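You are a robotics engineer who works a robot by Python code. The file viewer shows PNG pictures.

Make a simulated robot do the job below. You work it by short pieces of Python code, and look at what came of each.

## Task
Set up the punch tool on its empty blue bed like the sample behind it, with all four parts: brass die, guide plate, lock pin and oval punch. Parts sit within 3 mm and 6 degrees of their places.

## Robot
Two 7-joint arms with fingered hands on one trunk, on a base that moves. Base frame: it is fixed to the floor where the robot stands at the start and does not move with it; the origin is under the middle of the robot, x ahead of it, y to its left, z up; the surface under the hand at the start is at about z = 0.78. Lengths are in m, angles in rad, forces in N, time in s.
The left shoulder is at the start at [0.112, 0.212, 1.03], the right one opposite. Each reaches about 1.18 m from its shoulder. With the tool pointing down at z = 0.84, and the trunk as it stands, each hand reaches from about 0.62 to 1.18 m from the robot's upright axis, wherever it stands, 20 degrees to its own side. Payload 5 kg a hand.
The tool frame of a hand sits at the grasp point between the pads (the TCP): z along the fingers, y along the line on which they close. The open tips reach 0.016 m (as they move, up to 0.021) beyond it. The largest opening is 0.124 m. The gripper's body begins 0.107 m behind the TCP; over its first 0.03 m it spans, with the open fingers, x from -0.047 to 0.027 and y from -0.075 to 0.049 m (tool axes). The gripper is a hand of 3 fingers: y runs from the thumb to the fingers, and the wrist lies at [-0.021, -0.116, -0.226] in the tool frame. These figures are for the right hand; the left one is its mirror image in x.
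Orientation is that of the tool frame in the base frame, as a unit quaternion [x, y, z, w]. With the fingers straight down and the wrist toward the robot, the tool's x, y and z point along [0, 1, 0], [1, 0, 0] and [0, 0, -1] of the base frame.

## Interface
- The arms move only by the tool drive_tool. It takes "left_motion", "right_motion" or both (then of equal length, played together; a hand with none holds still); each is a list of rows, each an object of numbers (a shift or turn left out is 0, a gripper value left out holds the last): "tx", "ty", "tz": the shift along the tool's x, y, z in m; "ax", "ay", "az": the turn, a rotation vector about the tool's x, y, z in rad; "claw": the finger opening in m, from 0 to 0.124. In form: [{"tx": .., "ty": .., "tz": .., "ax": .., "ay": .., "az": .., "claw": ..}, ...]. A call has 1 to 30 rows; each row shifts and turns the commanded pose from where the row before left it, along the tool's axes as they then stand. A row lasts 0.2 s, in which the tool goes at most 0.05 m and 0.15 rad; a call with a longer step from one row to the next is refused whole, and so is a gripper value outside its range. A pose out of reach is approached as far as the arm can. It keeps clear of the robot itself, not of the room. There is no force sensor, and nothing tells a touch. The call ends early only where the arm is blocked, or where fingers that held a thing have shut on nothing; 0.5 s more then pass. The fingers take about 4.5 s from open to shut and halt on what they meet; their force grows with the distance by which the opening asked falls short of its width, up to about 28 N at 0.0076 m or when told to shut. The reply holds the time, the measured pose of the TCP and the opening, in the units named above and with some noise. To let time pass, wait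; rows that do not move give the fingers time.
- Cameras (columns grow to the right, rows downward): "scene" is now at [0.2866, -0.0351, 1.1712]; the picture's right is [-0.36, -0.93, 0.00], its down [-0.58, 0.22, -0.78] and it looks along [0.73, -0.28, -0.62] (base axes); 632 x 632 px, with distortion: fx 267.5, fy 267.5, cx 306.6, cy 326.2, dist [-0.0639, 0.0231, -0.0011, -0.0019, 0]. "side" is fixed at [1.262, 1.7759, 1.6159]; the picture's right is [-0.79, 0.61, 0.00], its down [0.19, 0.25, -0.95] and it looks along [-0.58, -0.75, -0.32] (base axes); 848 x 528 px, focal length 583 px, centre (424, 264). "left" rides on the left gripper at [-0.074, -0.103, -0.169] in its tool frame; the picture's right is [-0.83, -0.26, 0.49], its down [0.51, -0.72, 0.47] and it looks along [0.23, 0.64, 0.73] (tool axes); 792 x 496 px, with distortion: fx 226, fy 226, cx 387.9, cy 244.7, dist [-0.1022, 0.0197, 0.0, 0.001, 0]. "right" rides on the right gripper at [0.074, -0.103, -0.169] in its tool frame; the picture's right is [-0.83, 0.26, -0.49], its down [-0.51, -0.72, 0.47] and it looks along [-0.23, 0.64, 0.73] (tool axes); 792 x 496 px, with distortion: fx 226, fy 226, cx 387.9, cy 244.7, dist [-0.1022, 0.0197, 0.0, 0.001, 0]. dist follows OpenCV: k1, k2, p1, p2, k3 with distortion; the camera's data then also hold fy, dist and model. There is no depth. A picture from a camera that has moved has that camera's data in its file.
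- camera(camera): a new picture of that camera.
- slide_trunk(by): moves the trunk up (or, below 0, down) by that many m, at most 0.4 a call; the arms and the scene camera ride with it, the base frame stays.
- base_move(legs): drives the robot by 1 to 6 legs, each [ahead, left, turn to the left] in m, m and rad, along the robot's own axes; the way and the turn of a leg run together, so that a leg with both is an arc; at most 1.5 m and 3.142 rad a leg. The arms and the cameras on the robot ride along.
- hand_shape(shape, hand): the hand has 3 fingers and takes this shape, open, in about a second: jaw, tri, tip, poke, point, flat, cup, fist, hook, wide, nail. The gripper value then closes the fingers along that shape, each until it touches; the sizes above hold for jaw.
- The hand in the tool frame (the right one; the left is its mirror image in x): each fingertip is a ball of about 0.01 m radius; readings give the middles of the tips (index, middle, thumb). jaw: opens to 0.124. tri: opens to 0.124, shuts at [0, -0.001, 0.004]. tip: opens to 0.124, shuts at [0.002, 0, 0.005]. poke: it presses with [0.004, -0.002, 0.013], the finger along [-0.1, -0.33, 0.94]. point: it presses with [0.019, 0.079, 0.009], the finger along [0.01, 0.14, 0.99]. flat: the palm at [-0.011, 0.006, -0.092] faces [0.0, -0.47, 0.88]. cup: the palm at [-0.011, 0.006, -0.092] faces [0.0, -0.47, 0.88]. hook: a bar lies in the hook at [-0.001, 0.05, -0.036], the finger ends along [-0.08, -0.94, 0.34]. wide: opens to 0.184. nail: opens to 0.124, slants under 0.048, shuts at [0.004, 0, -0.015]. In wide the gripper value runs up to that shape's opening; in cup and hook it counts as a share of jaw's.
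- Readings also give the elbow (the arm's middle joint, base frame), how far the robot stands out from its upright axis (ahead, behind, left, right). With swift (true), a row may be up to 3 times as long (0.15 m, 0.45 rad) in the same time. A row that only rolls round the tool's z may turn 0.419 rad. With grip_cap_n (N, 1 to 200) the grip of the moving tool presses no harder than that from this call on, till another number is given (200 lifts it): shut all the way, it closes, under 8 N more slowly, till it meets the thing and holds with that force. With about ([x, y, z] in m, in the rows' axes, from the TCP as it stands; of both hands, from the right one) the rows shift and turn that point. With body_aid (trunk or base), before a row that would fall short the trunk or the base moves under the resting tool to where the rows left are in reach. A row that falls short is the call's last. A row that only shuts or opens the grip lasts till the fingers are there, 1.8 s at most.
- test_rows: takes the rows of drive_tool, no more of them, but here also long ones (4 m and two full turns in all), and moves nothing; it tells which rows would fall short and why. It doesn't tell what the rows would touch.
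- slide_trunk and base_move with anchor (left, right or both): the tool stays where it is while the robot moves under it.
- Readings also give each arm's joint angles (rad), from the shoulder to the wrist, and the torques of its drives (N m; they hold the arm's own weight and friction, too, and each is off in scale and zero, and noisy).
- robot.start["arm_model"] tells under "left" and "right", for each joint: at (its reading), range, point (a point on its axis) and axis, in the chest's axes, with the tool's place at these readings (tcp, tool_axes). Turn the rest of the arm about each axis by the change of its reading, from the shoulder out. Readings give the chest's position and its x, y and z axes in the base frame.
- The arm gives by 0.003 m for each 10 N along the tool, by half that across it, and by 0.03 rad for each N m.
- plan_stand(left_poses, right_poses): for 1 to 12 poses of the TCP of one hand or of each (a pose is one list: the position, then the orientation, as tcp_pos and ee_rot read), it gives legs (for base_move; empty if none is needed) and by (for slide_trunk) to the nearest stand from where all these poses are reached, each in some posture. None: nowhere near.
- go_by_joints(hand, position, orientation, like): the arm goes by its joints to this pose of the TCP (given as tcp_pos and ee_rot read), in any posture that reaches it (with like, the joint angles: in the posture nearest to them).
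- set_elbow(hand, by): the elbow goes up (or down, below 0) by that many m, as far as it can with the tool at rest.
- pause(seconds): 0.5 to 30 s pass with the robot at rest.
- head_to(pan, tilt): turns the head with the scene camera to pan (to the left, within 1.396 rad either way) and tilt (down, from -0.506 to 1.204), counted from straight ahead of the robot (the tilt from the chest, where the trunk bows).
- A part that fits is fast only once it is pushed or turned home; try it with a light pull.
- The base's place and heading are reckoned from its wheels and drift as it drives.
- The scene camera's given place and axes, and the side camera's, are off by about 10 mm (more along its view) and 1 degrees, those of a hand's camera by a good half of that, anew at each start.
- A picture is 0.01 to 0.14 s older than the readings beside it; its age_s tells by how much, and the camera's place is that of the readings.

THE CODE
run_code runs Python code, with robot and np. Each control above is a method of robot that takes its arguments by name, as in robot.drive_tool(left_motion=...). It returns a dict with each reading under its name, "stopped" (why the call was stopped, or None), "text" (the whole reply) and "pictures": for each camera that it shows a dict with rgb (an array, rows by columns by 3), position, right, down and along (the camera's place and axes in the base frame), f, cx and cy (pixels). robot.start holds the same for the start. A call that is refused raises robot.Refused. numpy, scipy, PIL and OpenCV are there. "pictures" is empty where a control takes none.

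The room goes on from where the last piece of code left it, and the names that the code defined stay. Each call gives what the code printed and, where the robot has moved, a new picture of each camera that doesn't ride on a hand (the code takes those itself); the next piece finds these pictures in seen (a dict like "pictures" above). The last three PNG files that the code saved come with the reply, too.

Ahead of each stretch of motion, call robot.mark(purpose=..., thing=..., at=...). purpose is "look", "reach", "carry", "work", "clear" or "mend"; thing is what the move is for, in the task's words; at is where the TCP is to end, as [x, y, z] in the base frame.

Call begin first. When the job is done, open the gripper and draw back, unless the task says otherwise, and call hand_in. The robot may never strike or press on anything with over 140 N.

Request:
begin()

```text
The code runs in /workdir/runs/start0.
time_s: 0.0
left_tcp_pos: [0.7993, 0.0772, 1.0788]
left_ee_rot: [0.708, 0.707, 0.0, 0.0]
left_gripper_width: 0.1237
left_shape: jaw
left_fingertips: [[-0.0095, 0.0706, 0.0044], [0.0158, 0.0714, 0.0052], [-0.0004, -0.0723, 0.0019]]
left_joint angles: [2.121, 0.436, -0.757, 1.752, 0.894, -2.011, 0.864]
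left_joint torques: [32.77, -2.36, 15.65, 7.51, -0.31, 1.18, 0.0]
left_elbow: [0.5563, 0.3905, 0.9974]
right_tcp_pos: [0.5487, -0.425, 1.0785]
right_ee_rot: [0.707, 0.707, 0.0, 0.001]
right_gripper_width: 0.1241
right_shape: jaw
right_fingertips: [[0.0093, 0.071, 0.004], [-0.0157, 0.0719, 0.0047], [0.0001, -0.0719, 0.0022]]
right_joint angles: [1.18, 2.051, -0.077, 2.201, 1.847, -1.114, 0.583]
right_joint torques: [12.49, 17.06, 19.19, -7.62, -0.47, 0.87, 0.29]
right_elbow: [0.0398, -0.6367, 1.2378]
trunk travel left (down, up): [-0.219, 0.344]
robot x, y, heading: [-0.0006, 0.0024, -0.002]
stands out: [0.896, 0.303, 0.484, 0.733]
chest position: [0.0977, 0.0004, 1.042]
chest axes: [[0.7775, 0.0, -0.6289], [0.0, 1.0, 0.0], [0.6289, 0.0, 0.7775]]
head pan, tilt: [-0.367, 0.672]
at 0 s; pictures: scene, side
```

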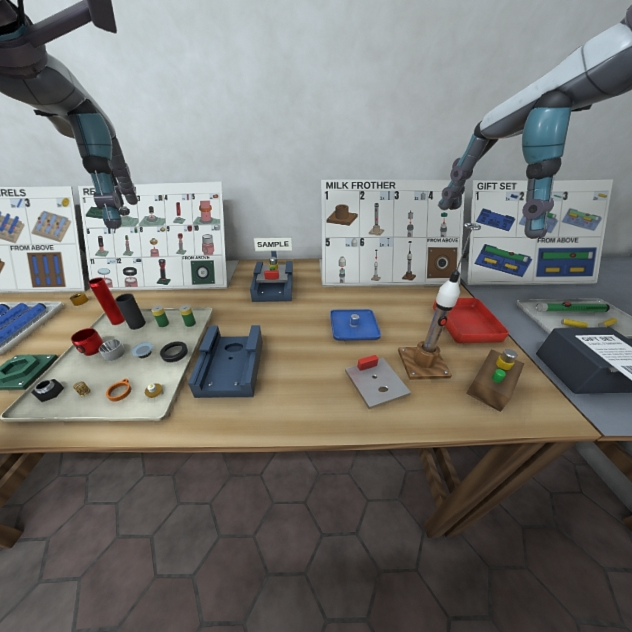

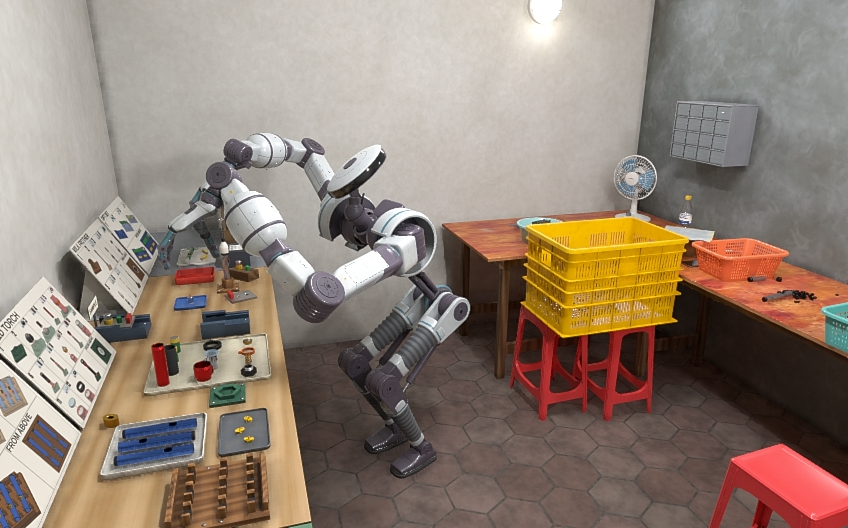

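```python
from PIL import Image
import cv2, json
print(robot.start.keys())
print(robot.start['text'] if 'text' in robot.start else '')
P=robot.start['pictures']
for k,v in P.items():
    print(k,{a:(b if a!='rgb' else b.shape) for a,b in v.items()})
def crop(p,box,s,name):
    im=Image.fromarray(p['rgb'] if isinstance(p,dict) else p).crop(box)
    im=im.resize((int(im.width*s),int(im.height*s)),Image.BICUBIC); im.save(name)
crop(P['scene'],(170,220,550,430),4,'a.png')
r=robot.camera(camera='left'); L0=r['pictures']['left']; 
r=robot.camera(camera='right'); R0=r['pictures']['right']
print({a:(b if a!='rgb' else b.shape) for a,b in R0.items()})
crop(L0,(0,0,792,496),2,'l.png');crop(R0,(0,0,792,496),2,'r.png')
print(robot.start['arm_model'])
```

```text
dict_keys(['stopped', 'text', 'time_s', 'left_tcp_pos', 'left_ee_rot', 'left_gripper_width', 'left_shape', 'left_fingertips', 'left_joint angles', 'left_joint torques', 'left_elbow', 'right_tcp_pos', 'right_ee_rot', 'right_gripper_width', 'right_shape', 'right_fingertips', 'right_joint angles', 'right_joint torques', 'right_elbow', 'trunk travel left (down, up)', 'robot x, y, heading', 'stands out', 'chest position', 'chest axes', 'head pan, tilt', 'pictures', 'arm_model'])
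time_s: 0.0
left_tcp_pos: [0.7993, 0.0772, 1.0788]
left_ee_rot: [0.708, 0.707, 0.0, 0.0]
left_gripper_width: 0.1237
left_shape: jaw
left_fingertips: [[-0.0095, 0.0706, 0.0044], [0.0158, 0.0714, 0.0052], [-0.0004, -0.0723, 0.0019]]
left_joint angles: [2.121, 0.436, -0.757, 1.752, 0.894, -2.011, 0.864]
left_joint torques: [32.77, -2.36, 15.65, 7.51, -0.31, 1.18, 0.0]
left_elbow: [0.5563, 0.3905, 0.9974]
right_tcp_pos: [0.5487, -0.425, 1.0785]
right_ee_rot: [0.707, 0.707, 0.0, 0.001]
right_gripper_width: 0.1241
right_shape: jaw
right_fingertips: [[0.0093, 0.071, 0.004], [-0.0157, 0.0719, 0.0047], [0.0001, -0.0719, 0.0022]]
right_joint angles: [1.18, 2.051, -0.077, 2.201, 1.847, -1.114, 0.583]
right_joint torques: [12.49, 17.06, 19.19, -7.62, -0.47, 0.87, 0.29]
right_elbow: [0.0398, -0.6367, 1.2378]
trunk travel left (down, up): [-0.219, 0.344]
robot x, y, heading: [-0.0006, 0.0024, -0.002]
stands out: [0.896, 0.303, 0.484, 0.733]
chest position: [0.0977, 0.0004, 1.042]
chest axes: [[0.7775, 0.0, -0.6289], [0.0, 1.0, 0.0], [0.6289, 0.0, 0.7775]]
head pan, tilt: [-0.367, 0.672]
scene {'position': array([ 0.2866, -0.0351,  1.1712]), 'right': array([-0.3585, -0.9335,  0.    ]), 'down': array([-0.5808,  0.2231, -0.7829]), 'along': array([ 0.7308, -0.2807, -0.6222]), 'f': 267.5, 'cx': 306.6, 'cy': 326.2, 'fy': 267.5, 'dist': array([-0.0639,  0.0231, -0.0011, -0.0019,  0.    ]), 'model': 'radial', 'age_s': 0.032, 'rgb': (632, 632, 3)}
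right {'position': array([ 0.4449, -0.3491,  1.2478]), 'right': array([ 0.2636, -0.8291,  0.4931]), 'down': array([-0.7213, -0.5088, -0.4699]), 'along': array([ 0.6405, -0.2317, -0.7322]), 'f': 226.0, 'cx': 387.9, 'cy': 244.7, 'fy': 226.0, 'dist': array([-0.1022,  0.0197,  0.    ,  0.001 ,  0.    ]), 'model': 'radial', 'age_s': 0.049, 'rgb': (496, 792, 3)}
left {'position': array([0.696 , 0.0044, 1.2486]), 'right': array([-0.2619, -0.8307, -0.4912]), 'down': array([-0.7218,  0.5065, -0.4717]), 'along': array([ 0.6407,  0.231 , -0.7323]), 'f': 226.0, 'cx': 387.9, 'cy': 244.7, 'fy': 226.0, 'dist': array([-0.1022,  0.0197,  0.    ,  0.001 ,  0.    ]), 'model': 'radial', 'age_s': 0.047, 'rgb': (496, 792, 3)}
side {'position': array([1.262 , 1.7759, 1.6159]), 'right': array([-0.7934,  0.6087,  0.    ]), 'down': array([ 0.1944,  0.2533, -0.9477]), 'along': array([-0.5769, -0.7518, -0.3193]), 'f': 582.8, 'cx': 424.0, 'cy': 264.0, 'age_s': 0.03, 'rgb': (528, 848, 3)}
{'position': array([ 0.4449, -0.3491,  1.2478]), 'right': array([ 0.2636, -0.8291,  0.4931]), 'down': array([-0.7213, -0.5088, -0.4699]), 'along': array([ 0.6405, -0.2317, -0.7322]), 'f': 226.0, 'cx': 387.9, 'cy': 244.7, 'fy': 226.0, 'dist': array([-0.1022,  0.0197,  0.    ,  0.001 ,  0.    ]), 'model': 'radial', 'age_s': 0.049, 'rgb': (496, 792, 3)}
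{'left': {'at': [2.12075, 0.43616, -0.75695, 1.75266, 0.89308, -2.0101, 0.86481], 'range': [[-1.15192, 2.96706], [-0.40143, 2.56563], [-2.56563, 2.56563], [0.03491, 2.51327], [-2.86234, 2.86234], [-2.00713, 2.00713], [-3.00197, 3.00197]], 'point': [[0.02, 0.1279, 0.0], [0.02, 0.2117, 0.0], [0.1309, 0.2723, 0.068], [0.3849, 0.3915, 0.2543], [0.3732, 0.305, 0.3712], [0.292, 0.0983, 0.5733], [0.3454, 0.0983, 0.5599]], 'axis': [[0.0, -1.0, 0.0], [-0.5226, 0.0, 0.8526], [-0.7728, -0.4224, -0.4737], [0.6207, -0.6589, -0.4249], [0.2702, 0.6885, -0.673], [-0.1843, -0.6491, -0.738], [-0.9702, -0.0001, 0.2423]], 'slides': [False, False, False, False, False, False, False], 'tcp': [0.5239, 0.0769, 0.4708], 'tool_axes': [[-0.0002, 1.0, -0.0003], [0.7774, 0.0003, 0.629], [0.629, -0.0002, -0.7774]]}, 'right': {'at': [1.17932, 2.05129, -0.07662, 2.20121, 1.84603, -1.11387, 0.58364], 'range': [[-1.15192, 2.96706], [-0.40143, 2.56563], [-2.56563, 2.56563], [0.03491, 2.51327], [-2.86234, 2.86234], [-2.00713, 2.00713], [-3.00197, 3.00197]], 'point': [[0.02, -0.128, 0.0], [0.02, -0.2117, 0.0], [-0.0413, -0.339, 0.0253], [-0.1685, -0.6372, 0.1165], [-0.0854, -0.5939, 0.2282], [0.0978, -0.4455, 0.4143], [0.1511, -0.4455, 0.4009]], 'axis': [[0.0, -1.0, 0.0], [-0.3815, 0.0, -0.9244], [-0.4273, -0.8867, 0.1763], [-0.7881, 0.4609, 0.408], [0.6098, 0.4941, 0.6197], [0.1333, -0.8347, 0.5343], [0.9701, -0.0003, -0.2426]], 'slides': [False, False, False, False, False, False, False], 'tcp': [0.3296, -0.4242, 0.3117], 'tool_axes': [[0.0004, 1.0, 0.0004], [0.7776, -0.0005, 0.6288], [0.6288, 0.0, -0.7776]]}}
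at 0 s; pictures: a.png, l.png, r.png
```

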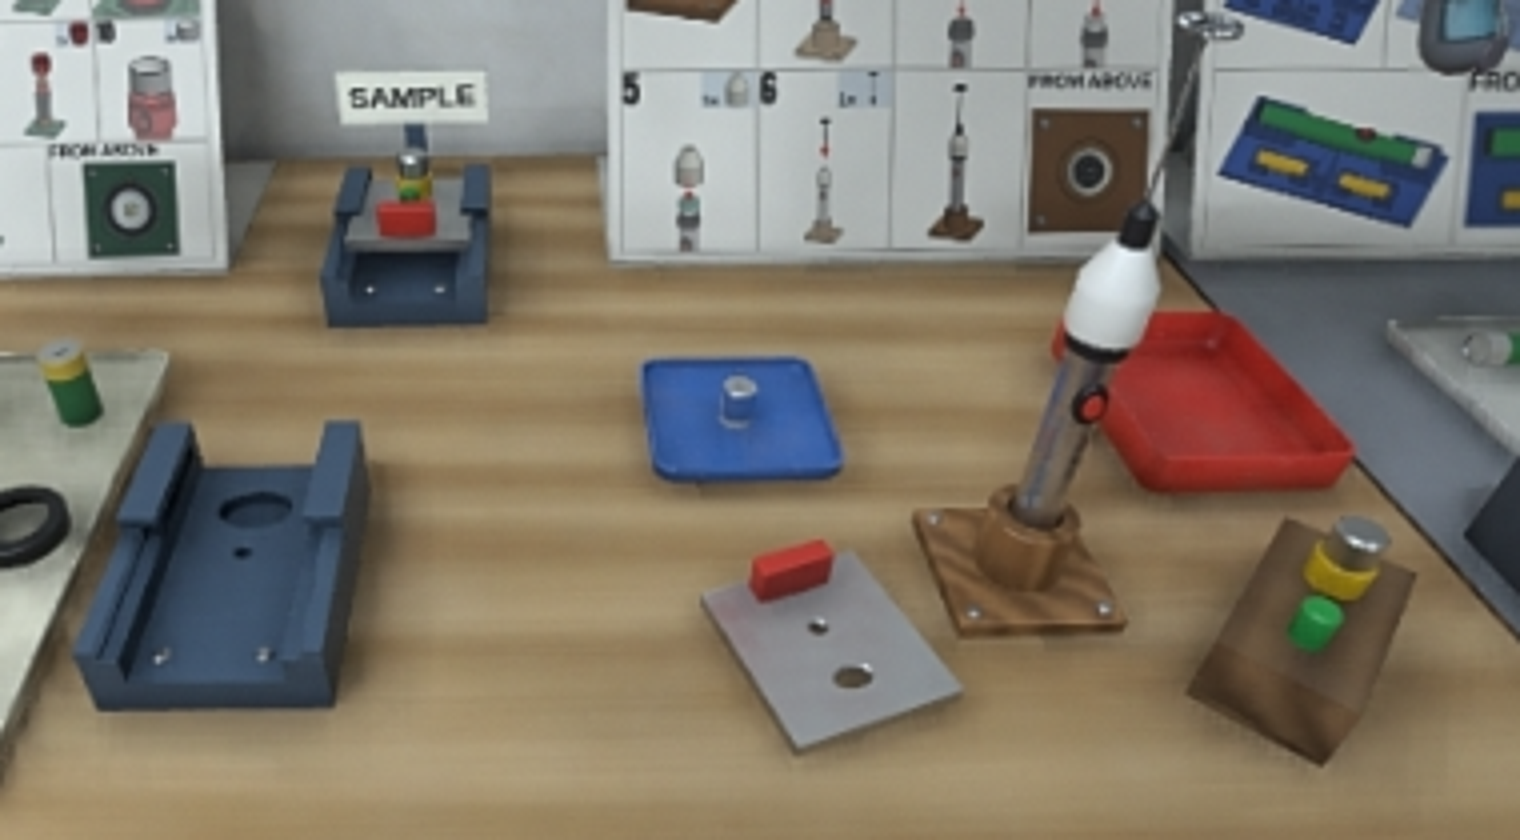

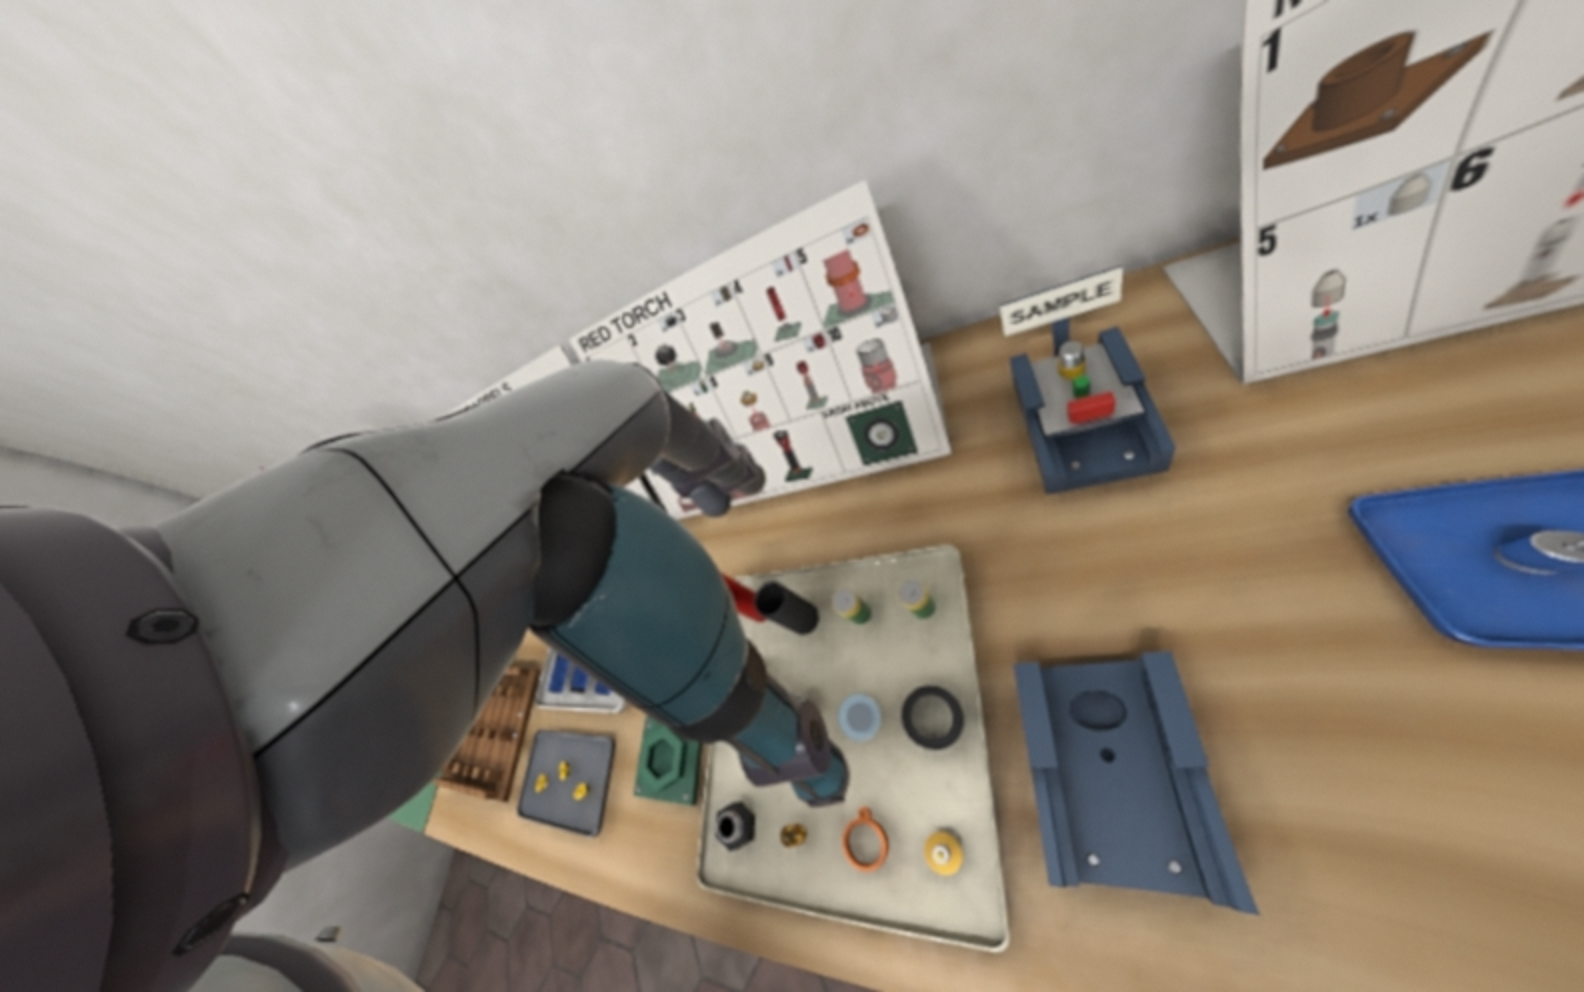

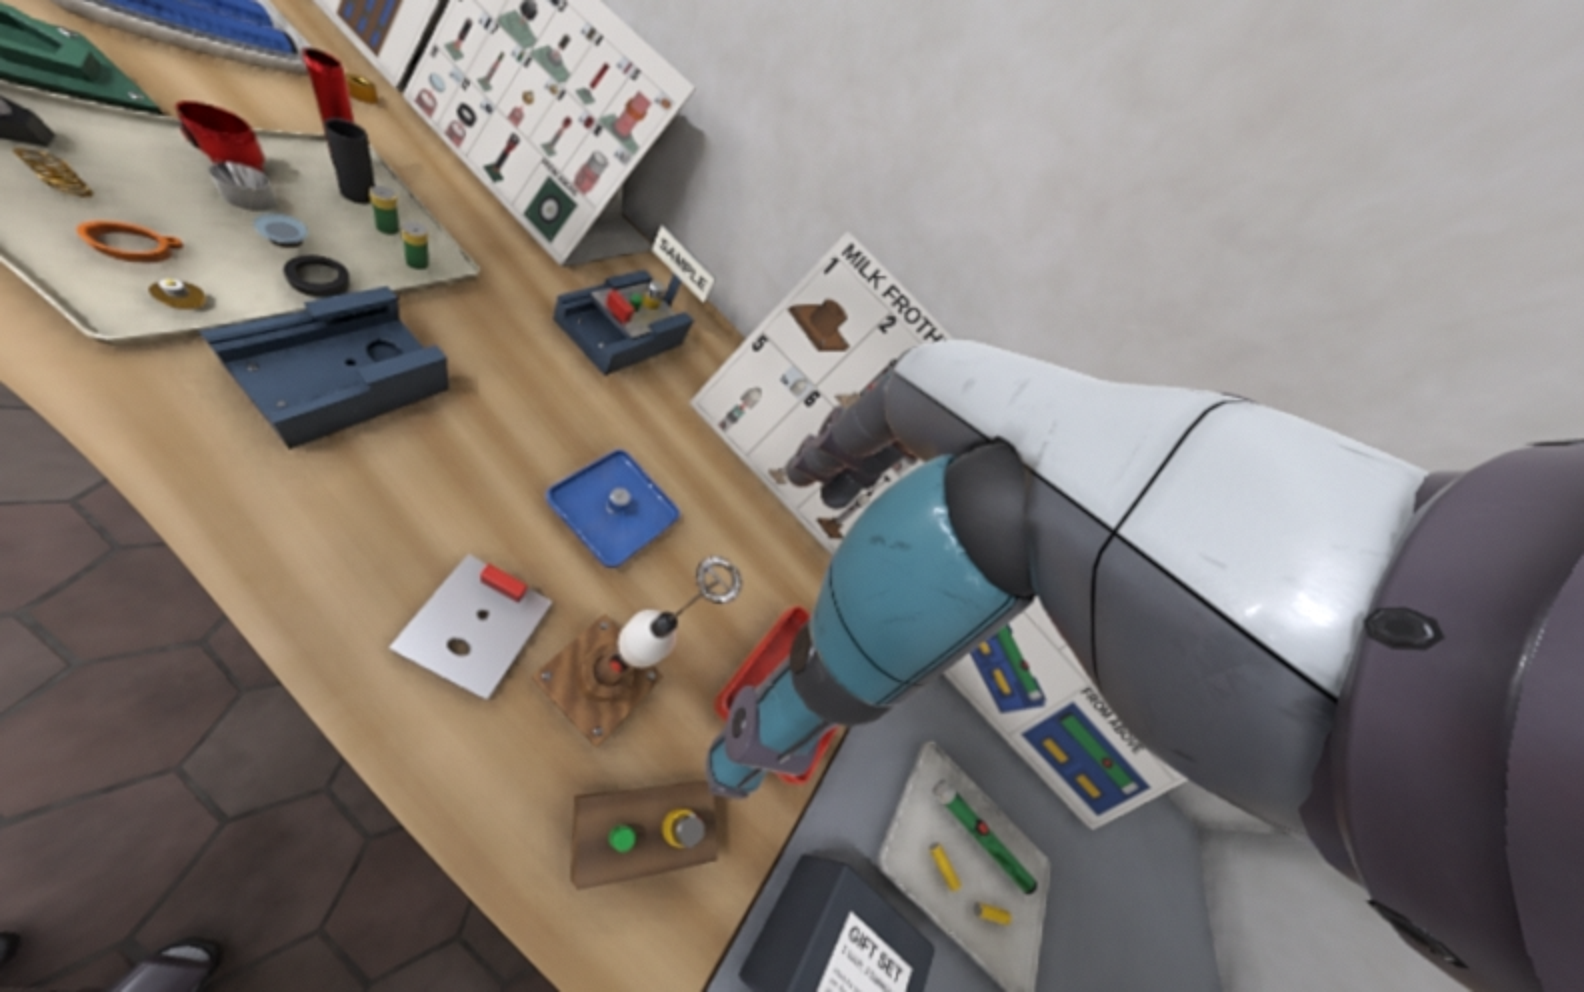

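```python
S0=P['scene']; D0=P['side']
def montage(items,name,cols=None):
    ims=[]
    for p,box,s in items:
        im=Image.fromarray(p['rgb'] if isinstance(p,dict) else p).crop(box)
        ims.append(im.resize((int(im.width*s),int(im.height*s)),Image.BICUBIC))
    cols=cols or len(ims)
    w=max(i.width for i in ims);h=max(i.height for i in ims)
    rows=(len(ims)+cols-1)//cols
    M=Image.new('RGB',(w*cols,h*rows))
    for k,i in enumerate(ims): M.paste(i,((k%cols)*w,(k//cols)*h))
    M.save(name)
montage([(S0,(55,275,105,325),12),(D0,(86,395,136,445),12),(R0,(156,20,206,70),12),(S0,(330,295,380,345),12),(D0,(165,278,215,328),12),(R0,(285,225,335,275),12)],'a.png',3)
montage([(S0,(237,235,307,305),10),(D0,(85,290,155,360),10),(R0,(275,120,345,190),10),(L0,(500,160,590,250),700/90)],'b.png',2)
crop(D0,(60,220,340,528),4,'c.png')
```

```text
at 0 s; pictures: a.png, b.png, c.png
```

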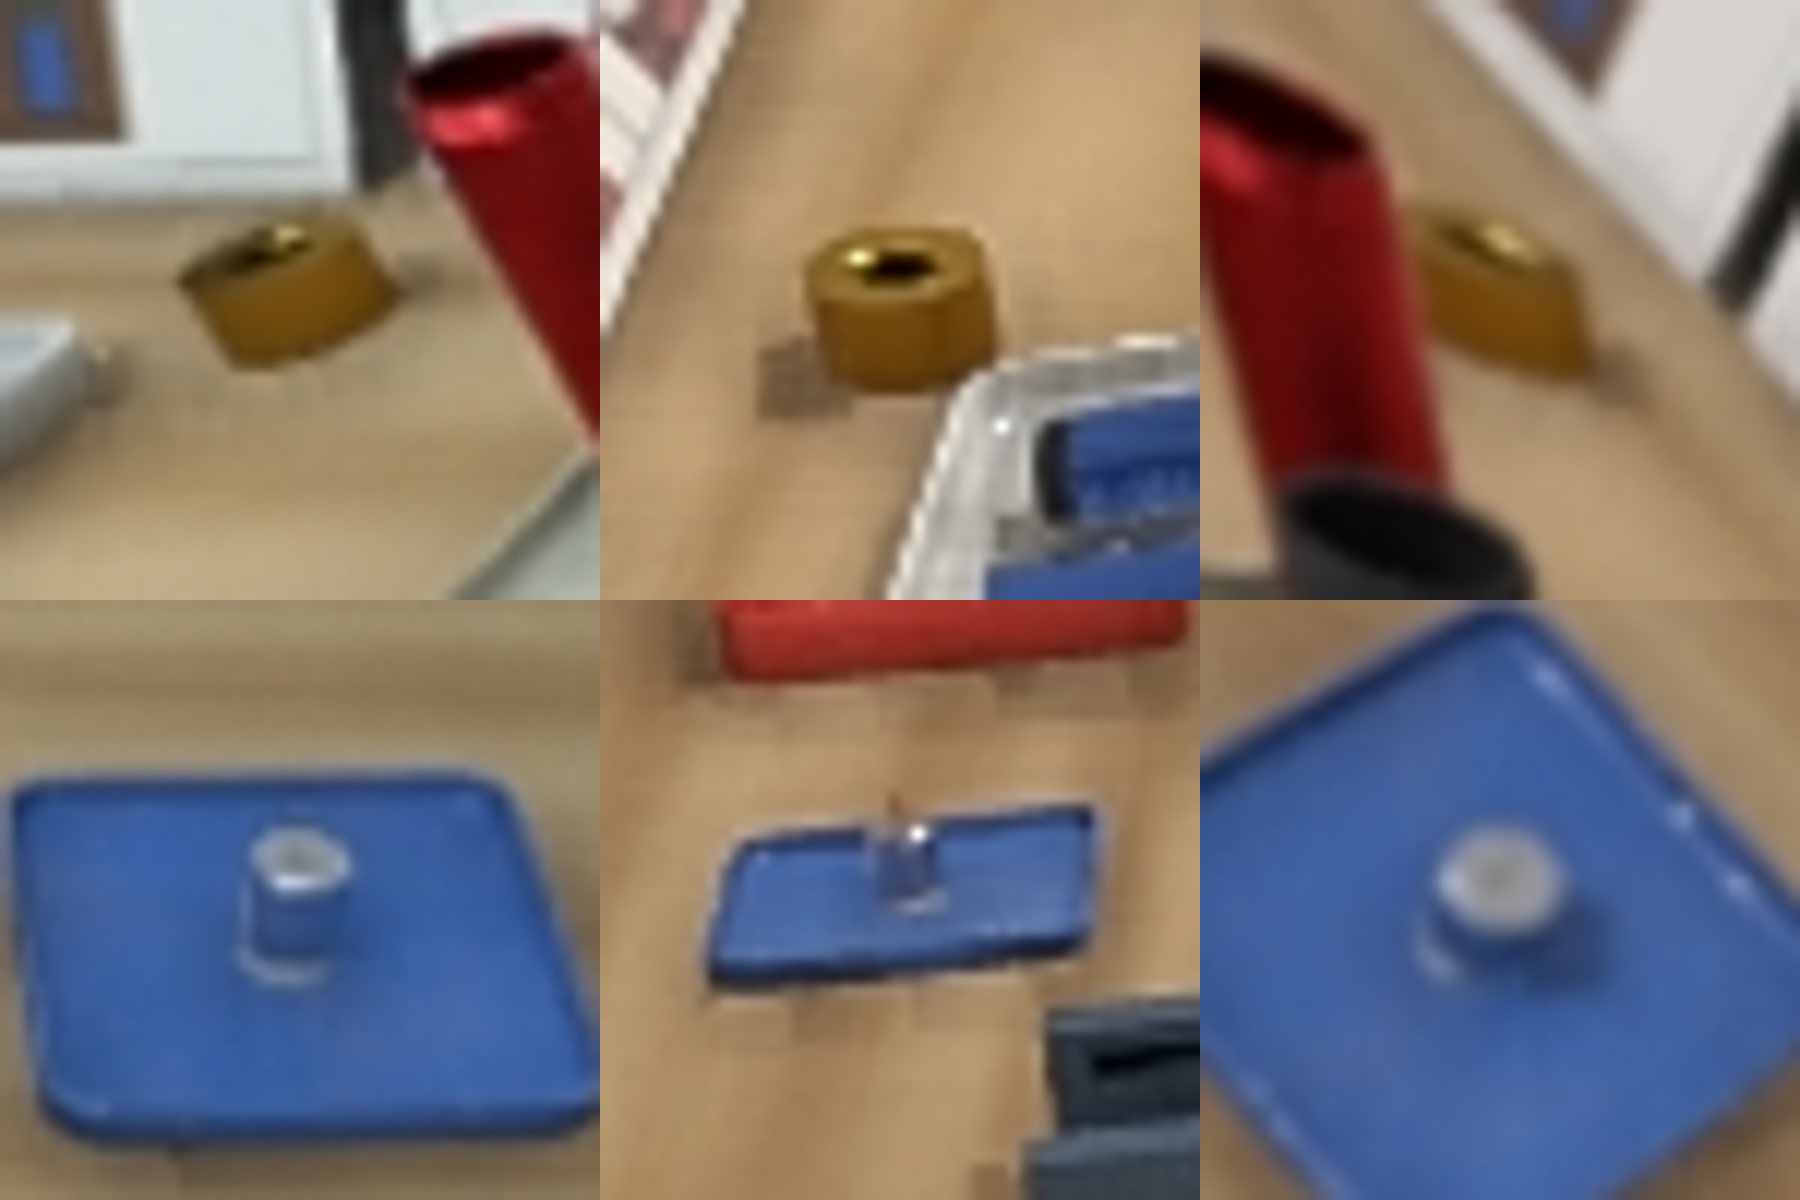

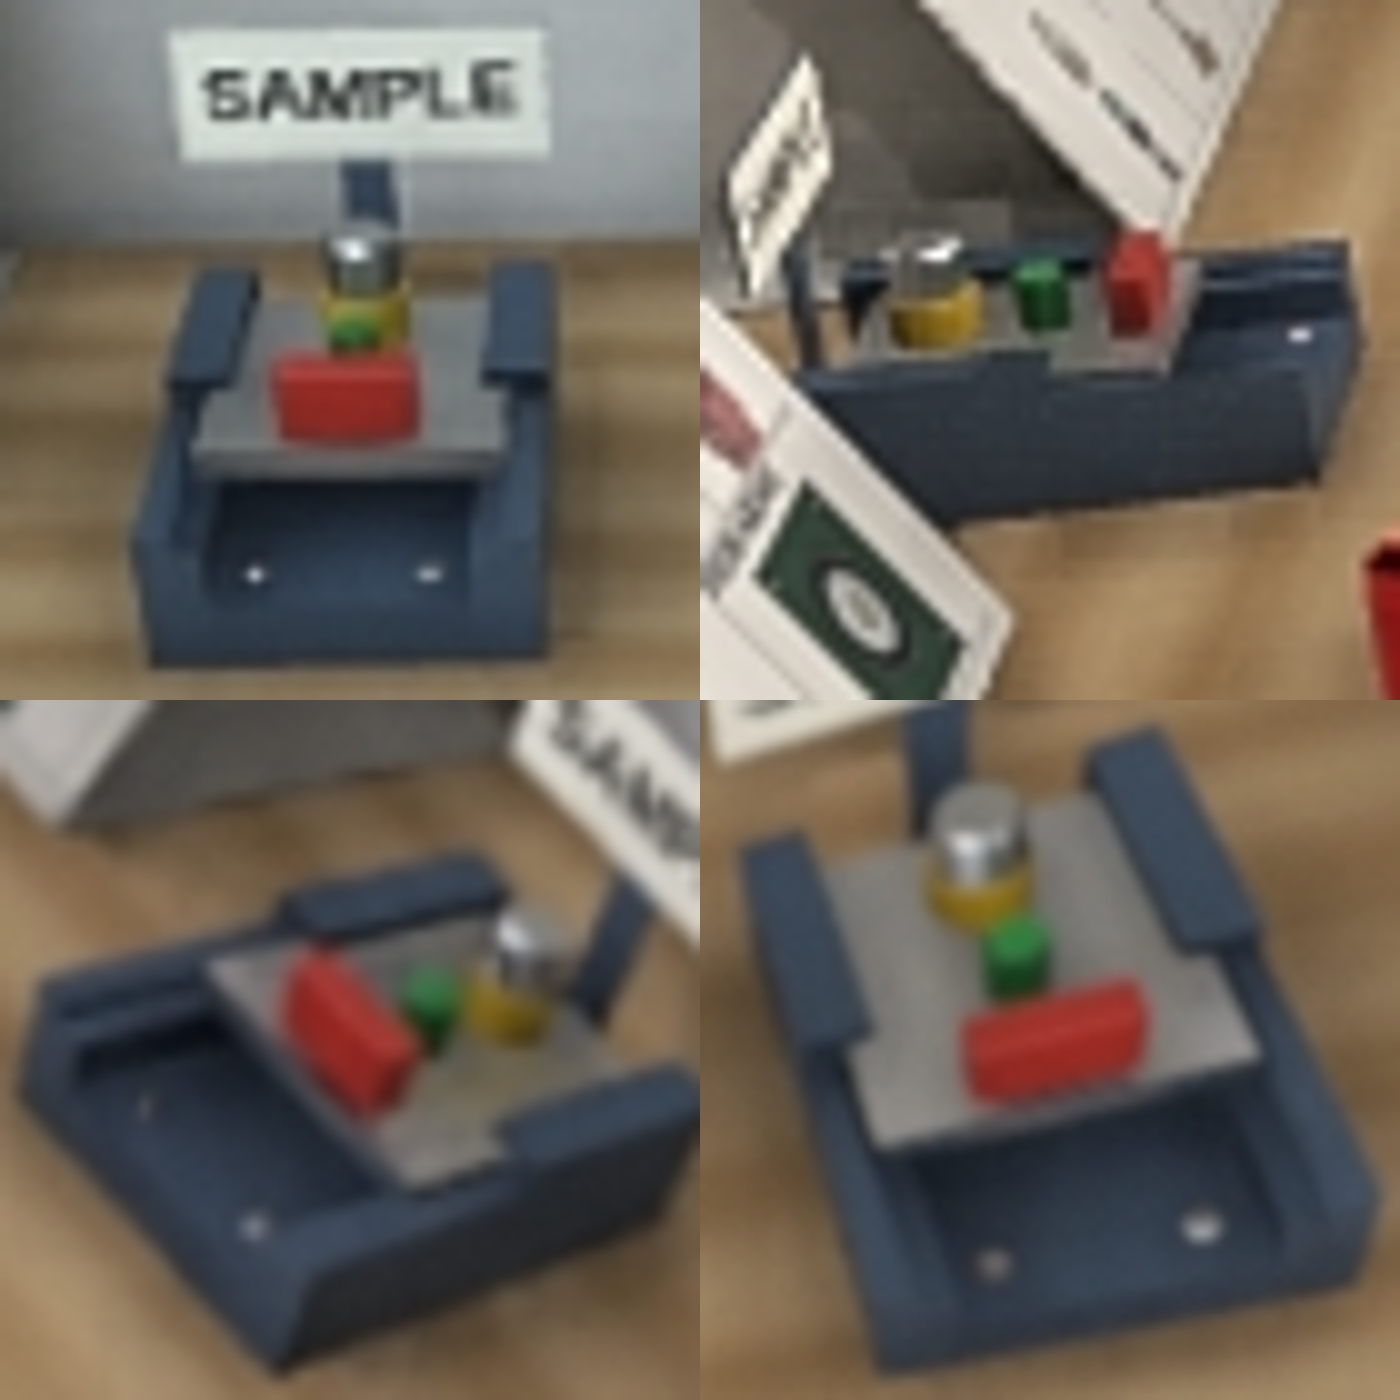

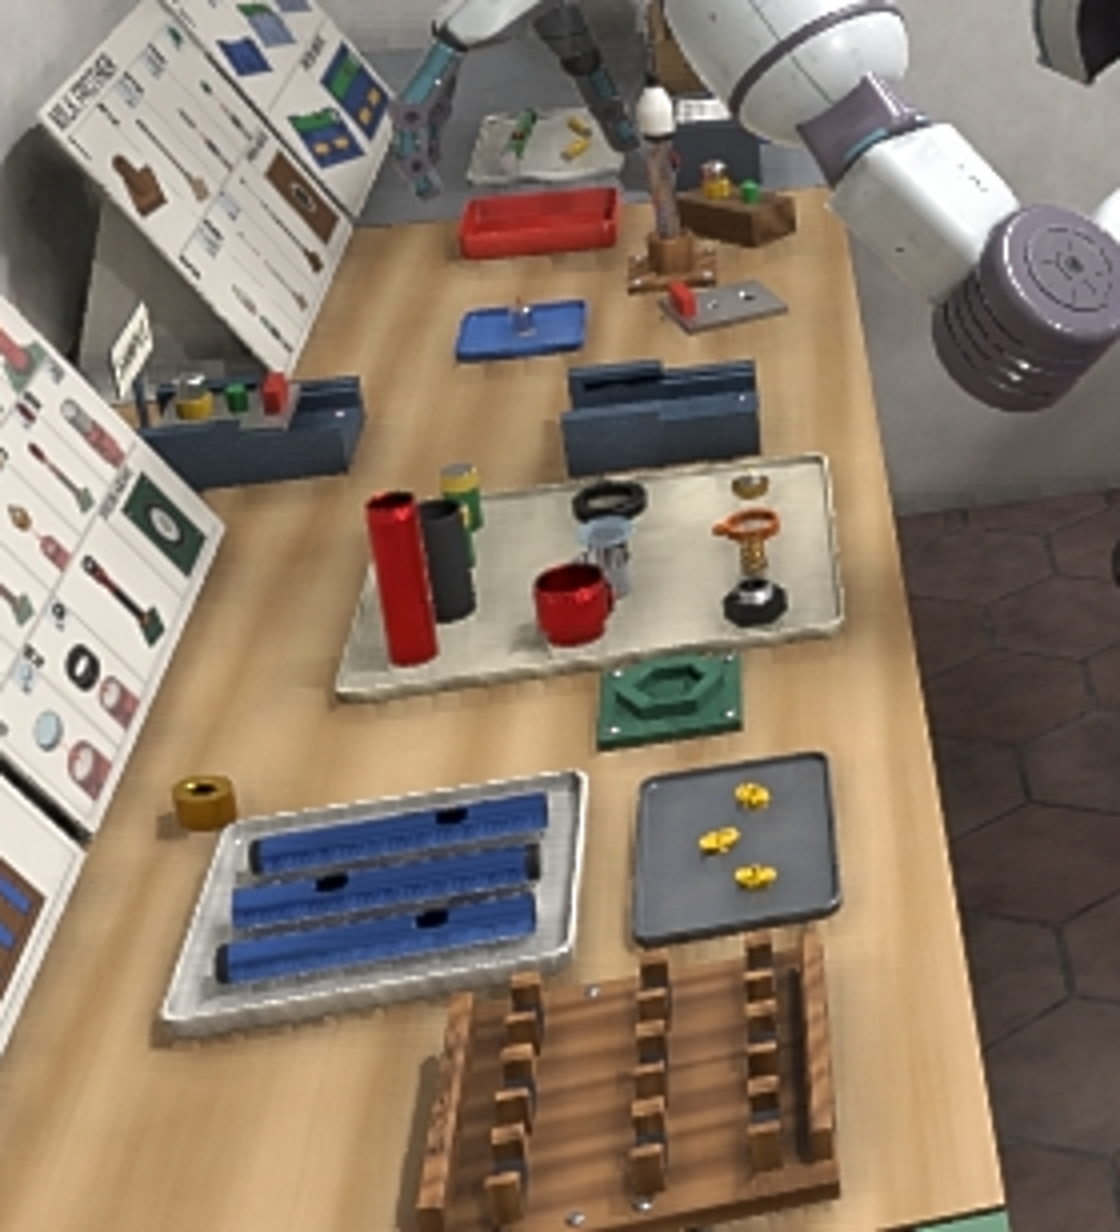

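```python
from scipy.spatial.transform import Rotation as Rot
from scipy.optimize import least_squares
np.set_printoptions(precision=4,suppress=True,linewidth=150)
def KD(p):
    K=np.array([[p['f'],0,p['cx']],[0,p.get('fy',p['f']),p['cy']],[0,0,1.]])
    return K,np.array(p.get('dist',np.zeros(5)),float)
def RM(p): return np.stack([p['right'],p['down'],p['along']],1)
def ray(p,uv):
    K,d=KD(p)
    n=cv2.undistortPointsIter(np.array(uv,float).reshape(-1,1,2),K,d,None,None,(3,100,1e-10)).reshape(-1,2)
    v=np.c_[n,np.ones(len(n))]@RM(p).T
    return v/np.linalg.norm(v,axis=1,keepdims=True)
def onz(p,uv,z):
    v=ray(p,uv); t=(z-p['position'][2])/v[:,2]
    return (p['position']+v*t[:,None]).squeeze()
def proj(p,X):
    K,d=KD(p); X=np.atleast_2d(X)
    c=(X-p['position'])@RM(p); x=c[:,0]/c[:,2]; y=c[:,1]/c[:,2]; r2=x*x+y*y
    f=1+d[0]*r2+d[1]*r2*r2+d[4]*r2**3
    xd=x*f+2*d[2]*x*y+d[3]*(r2+2*x*x); yd=y*f+d[2]*(r2+2*y*y)+2*d[3]*x*y
    return np.c_[K[0,0]*xd+K[0,2],K[1,1]*yd+K[1,2]]
def tri(obs):
    A=np.zeros((3,3));b=np.zeros(3)
    for p,uv in obs:
        v=ray(p,uv)[0]; M=np.eye(3)-np.outer(v,v); A+=M; b+=M@p['position']
    X=np.linalg.solve(A,b)
    return X,[np.round(proj(p,X)[0]-uv,1) for p,uv in obs]
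def snap(cam,n=8):
    rs=[robot.camera(camera=cam) for i in range(n)]
    ps=[r['pictures'][cam] for r in rs]
    p=dict(ps[-1]); p['f32']=np.mean([q['rgb'].astype(np.float32) for q in ps],0); p['rgb']=np.clip(p['f32']+.5,0,255).astype(np.uint8)
    for k in ['position','right','down','along']: p[k]=np.mean([q[k] for q in ps],0)
    p['cam']=cam
    for h in ['left','right']:
        if h+'_tcp_pos' in rs[0]:
            p[h+'_pos']=np.mean([r[h+'_tcp_pos'] for r in rs],0)
            p[h+'_R']=Rot.from_quat([r[h+'_ee_rot'] for r in rs]).mean().as_matrix()
            p[h+'_tips']=np.mean([r[h+'_fingertips'] for r in rs],0)
    p['r']={k:v for k,v in rs[-1].items() if k!='pictures'}
    return p
import time
t=time.time()
S0=snap('scene');D0=snap('side');L0=snap('left');R0=snap('right')
print(time.time()-t, S0['r']['text'])
print('die',tri([(S0,(77.5,295.5)),(D0,(110.8,417)),(R0,(180.5,40))]))
print('pocket',tri([(S0,(234,347.3)),(L0,(549,354.5)),(R0,(192.5,175.5))]))
print('pinhole',tri([(S0,(230.5,358)),(L0,(554,377.5)),(R0,(175.3,181.2))]))
print('screwL',tri([(S0,(210.5,384)),(L0,(546.7,429.7)),(R0,(126.5,184))]))
print('screwR',tri([(S0,(236.5,383.5)),(L0,(587.5,433.5)),(R0,(140.5,202))]))
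print('plate hole',tri([(S0,(383,389)),(R0,(229.3,323.3))]))
print('plate pin hole',tri([(S0,(374.5,376.5)),(R0,(241.5,307))]))
print('pin',tri([(S0,(500.3,373)),(R0,(311,419.5))]))
print('punch',tri([(S0,(510.3,353.5)),(R0,(344.5,415.5))]))
print('frother top',tri([(S0,(472,226)),(R0,(359.3,290))]))
montage([(S0,(180,315,280,405),9),(L0,(495,315,640,465),5.5),(R0,(95,130,235,230),6.4),(D0,(190,295,260,345),12)],'a.png',2)
montage([(S0,(335,340,425,415),10),(R0,(190,270,280,355),10),(S0,(455,340,535,415),10),(R0,(280,380,370,450),10)],'b.png',2)
```

```text
16.323583126068115 taken
die (array([1.1084, 0.3413, 0.7956]), [array([-0.7, -4.8]), array([6.8, 3.7]), array([3.4, 1.3])])
pocket (array([ 0.7157, -0.0403,  0.7991]), [array([-0. , -1.2]), array([-0.9,  1. ]), array([0.5, 1.1])])
pinhole (array([ 0.6851, -0.0288,  0.7994]), [array([ 0. , -0.6]), array([-0.6,  0.9]), array([0.5, 0.6])])
screwL (array([0.6299, 0.0164, 0.8013]), [array([-1.2, -0.1]), array([0.8, 0.8]), array([1.3, 0.5])])
screwR (array([ 0.6128, -0.0276,  0.8034]), [array([-0.7, -0.1]), array([0.7, 1.1]), array([1.2, 0.3])])
plate hole (array([ 0.5131, -0.2734,  0.7878]), [array([2.9, 2. ]), array([ 0.2, -3.6])])
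plate pin hole (array([ 0.5451, -0.2748,  0.7872]), [array([2.3, 1.7]), array([ 0.1, -2.9])])
pin (array([ 0.4354, -0.4551,  0.8352]), [array([6.7, 2.2]), array([-0.6, -7.4])])
punch (array([ 0.4558, -0.4994,  0.8471]), [array([6.9, 1.9]), array([-1.1, -7.5])])
frother top (array([ 0.553 , -0.3974,  1.05  ]), [array([3.6, 1.9]), array([-0.3, -5.8])])
at 0 s; pictures: a.png, b.png
```

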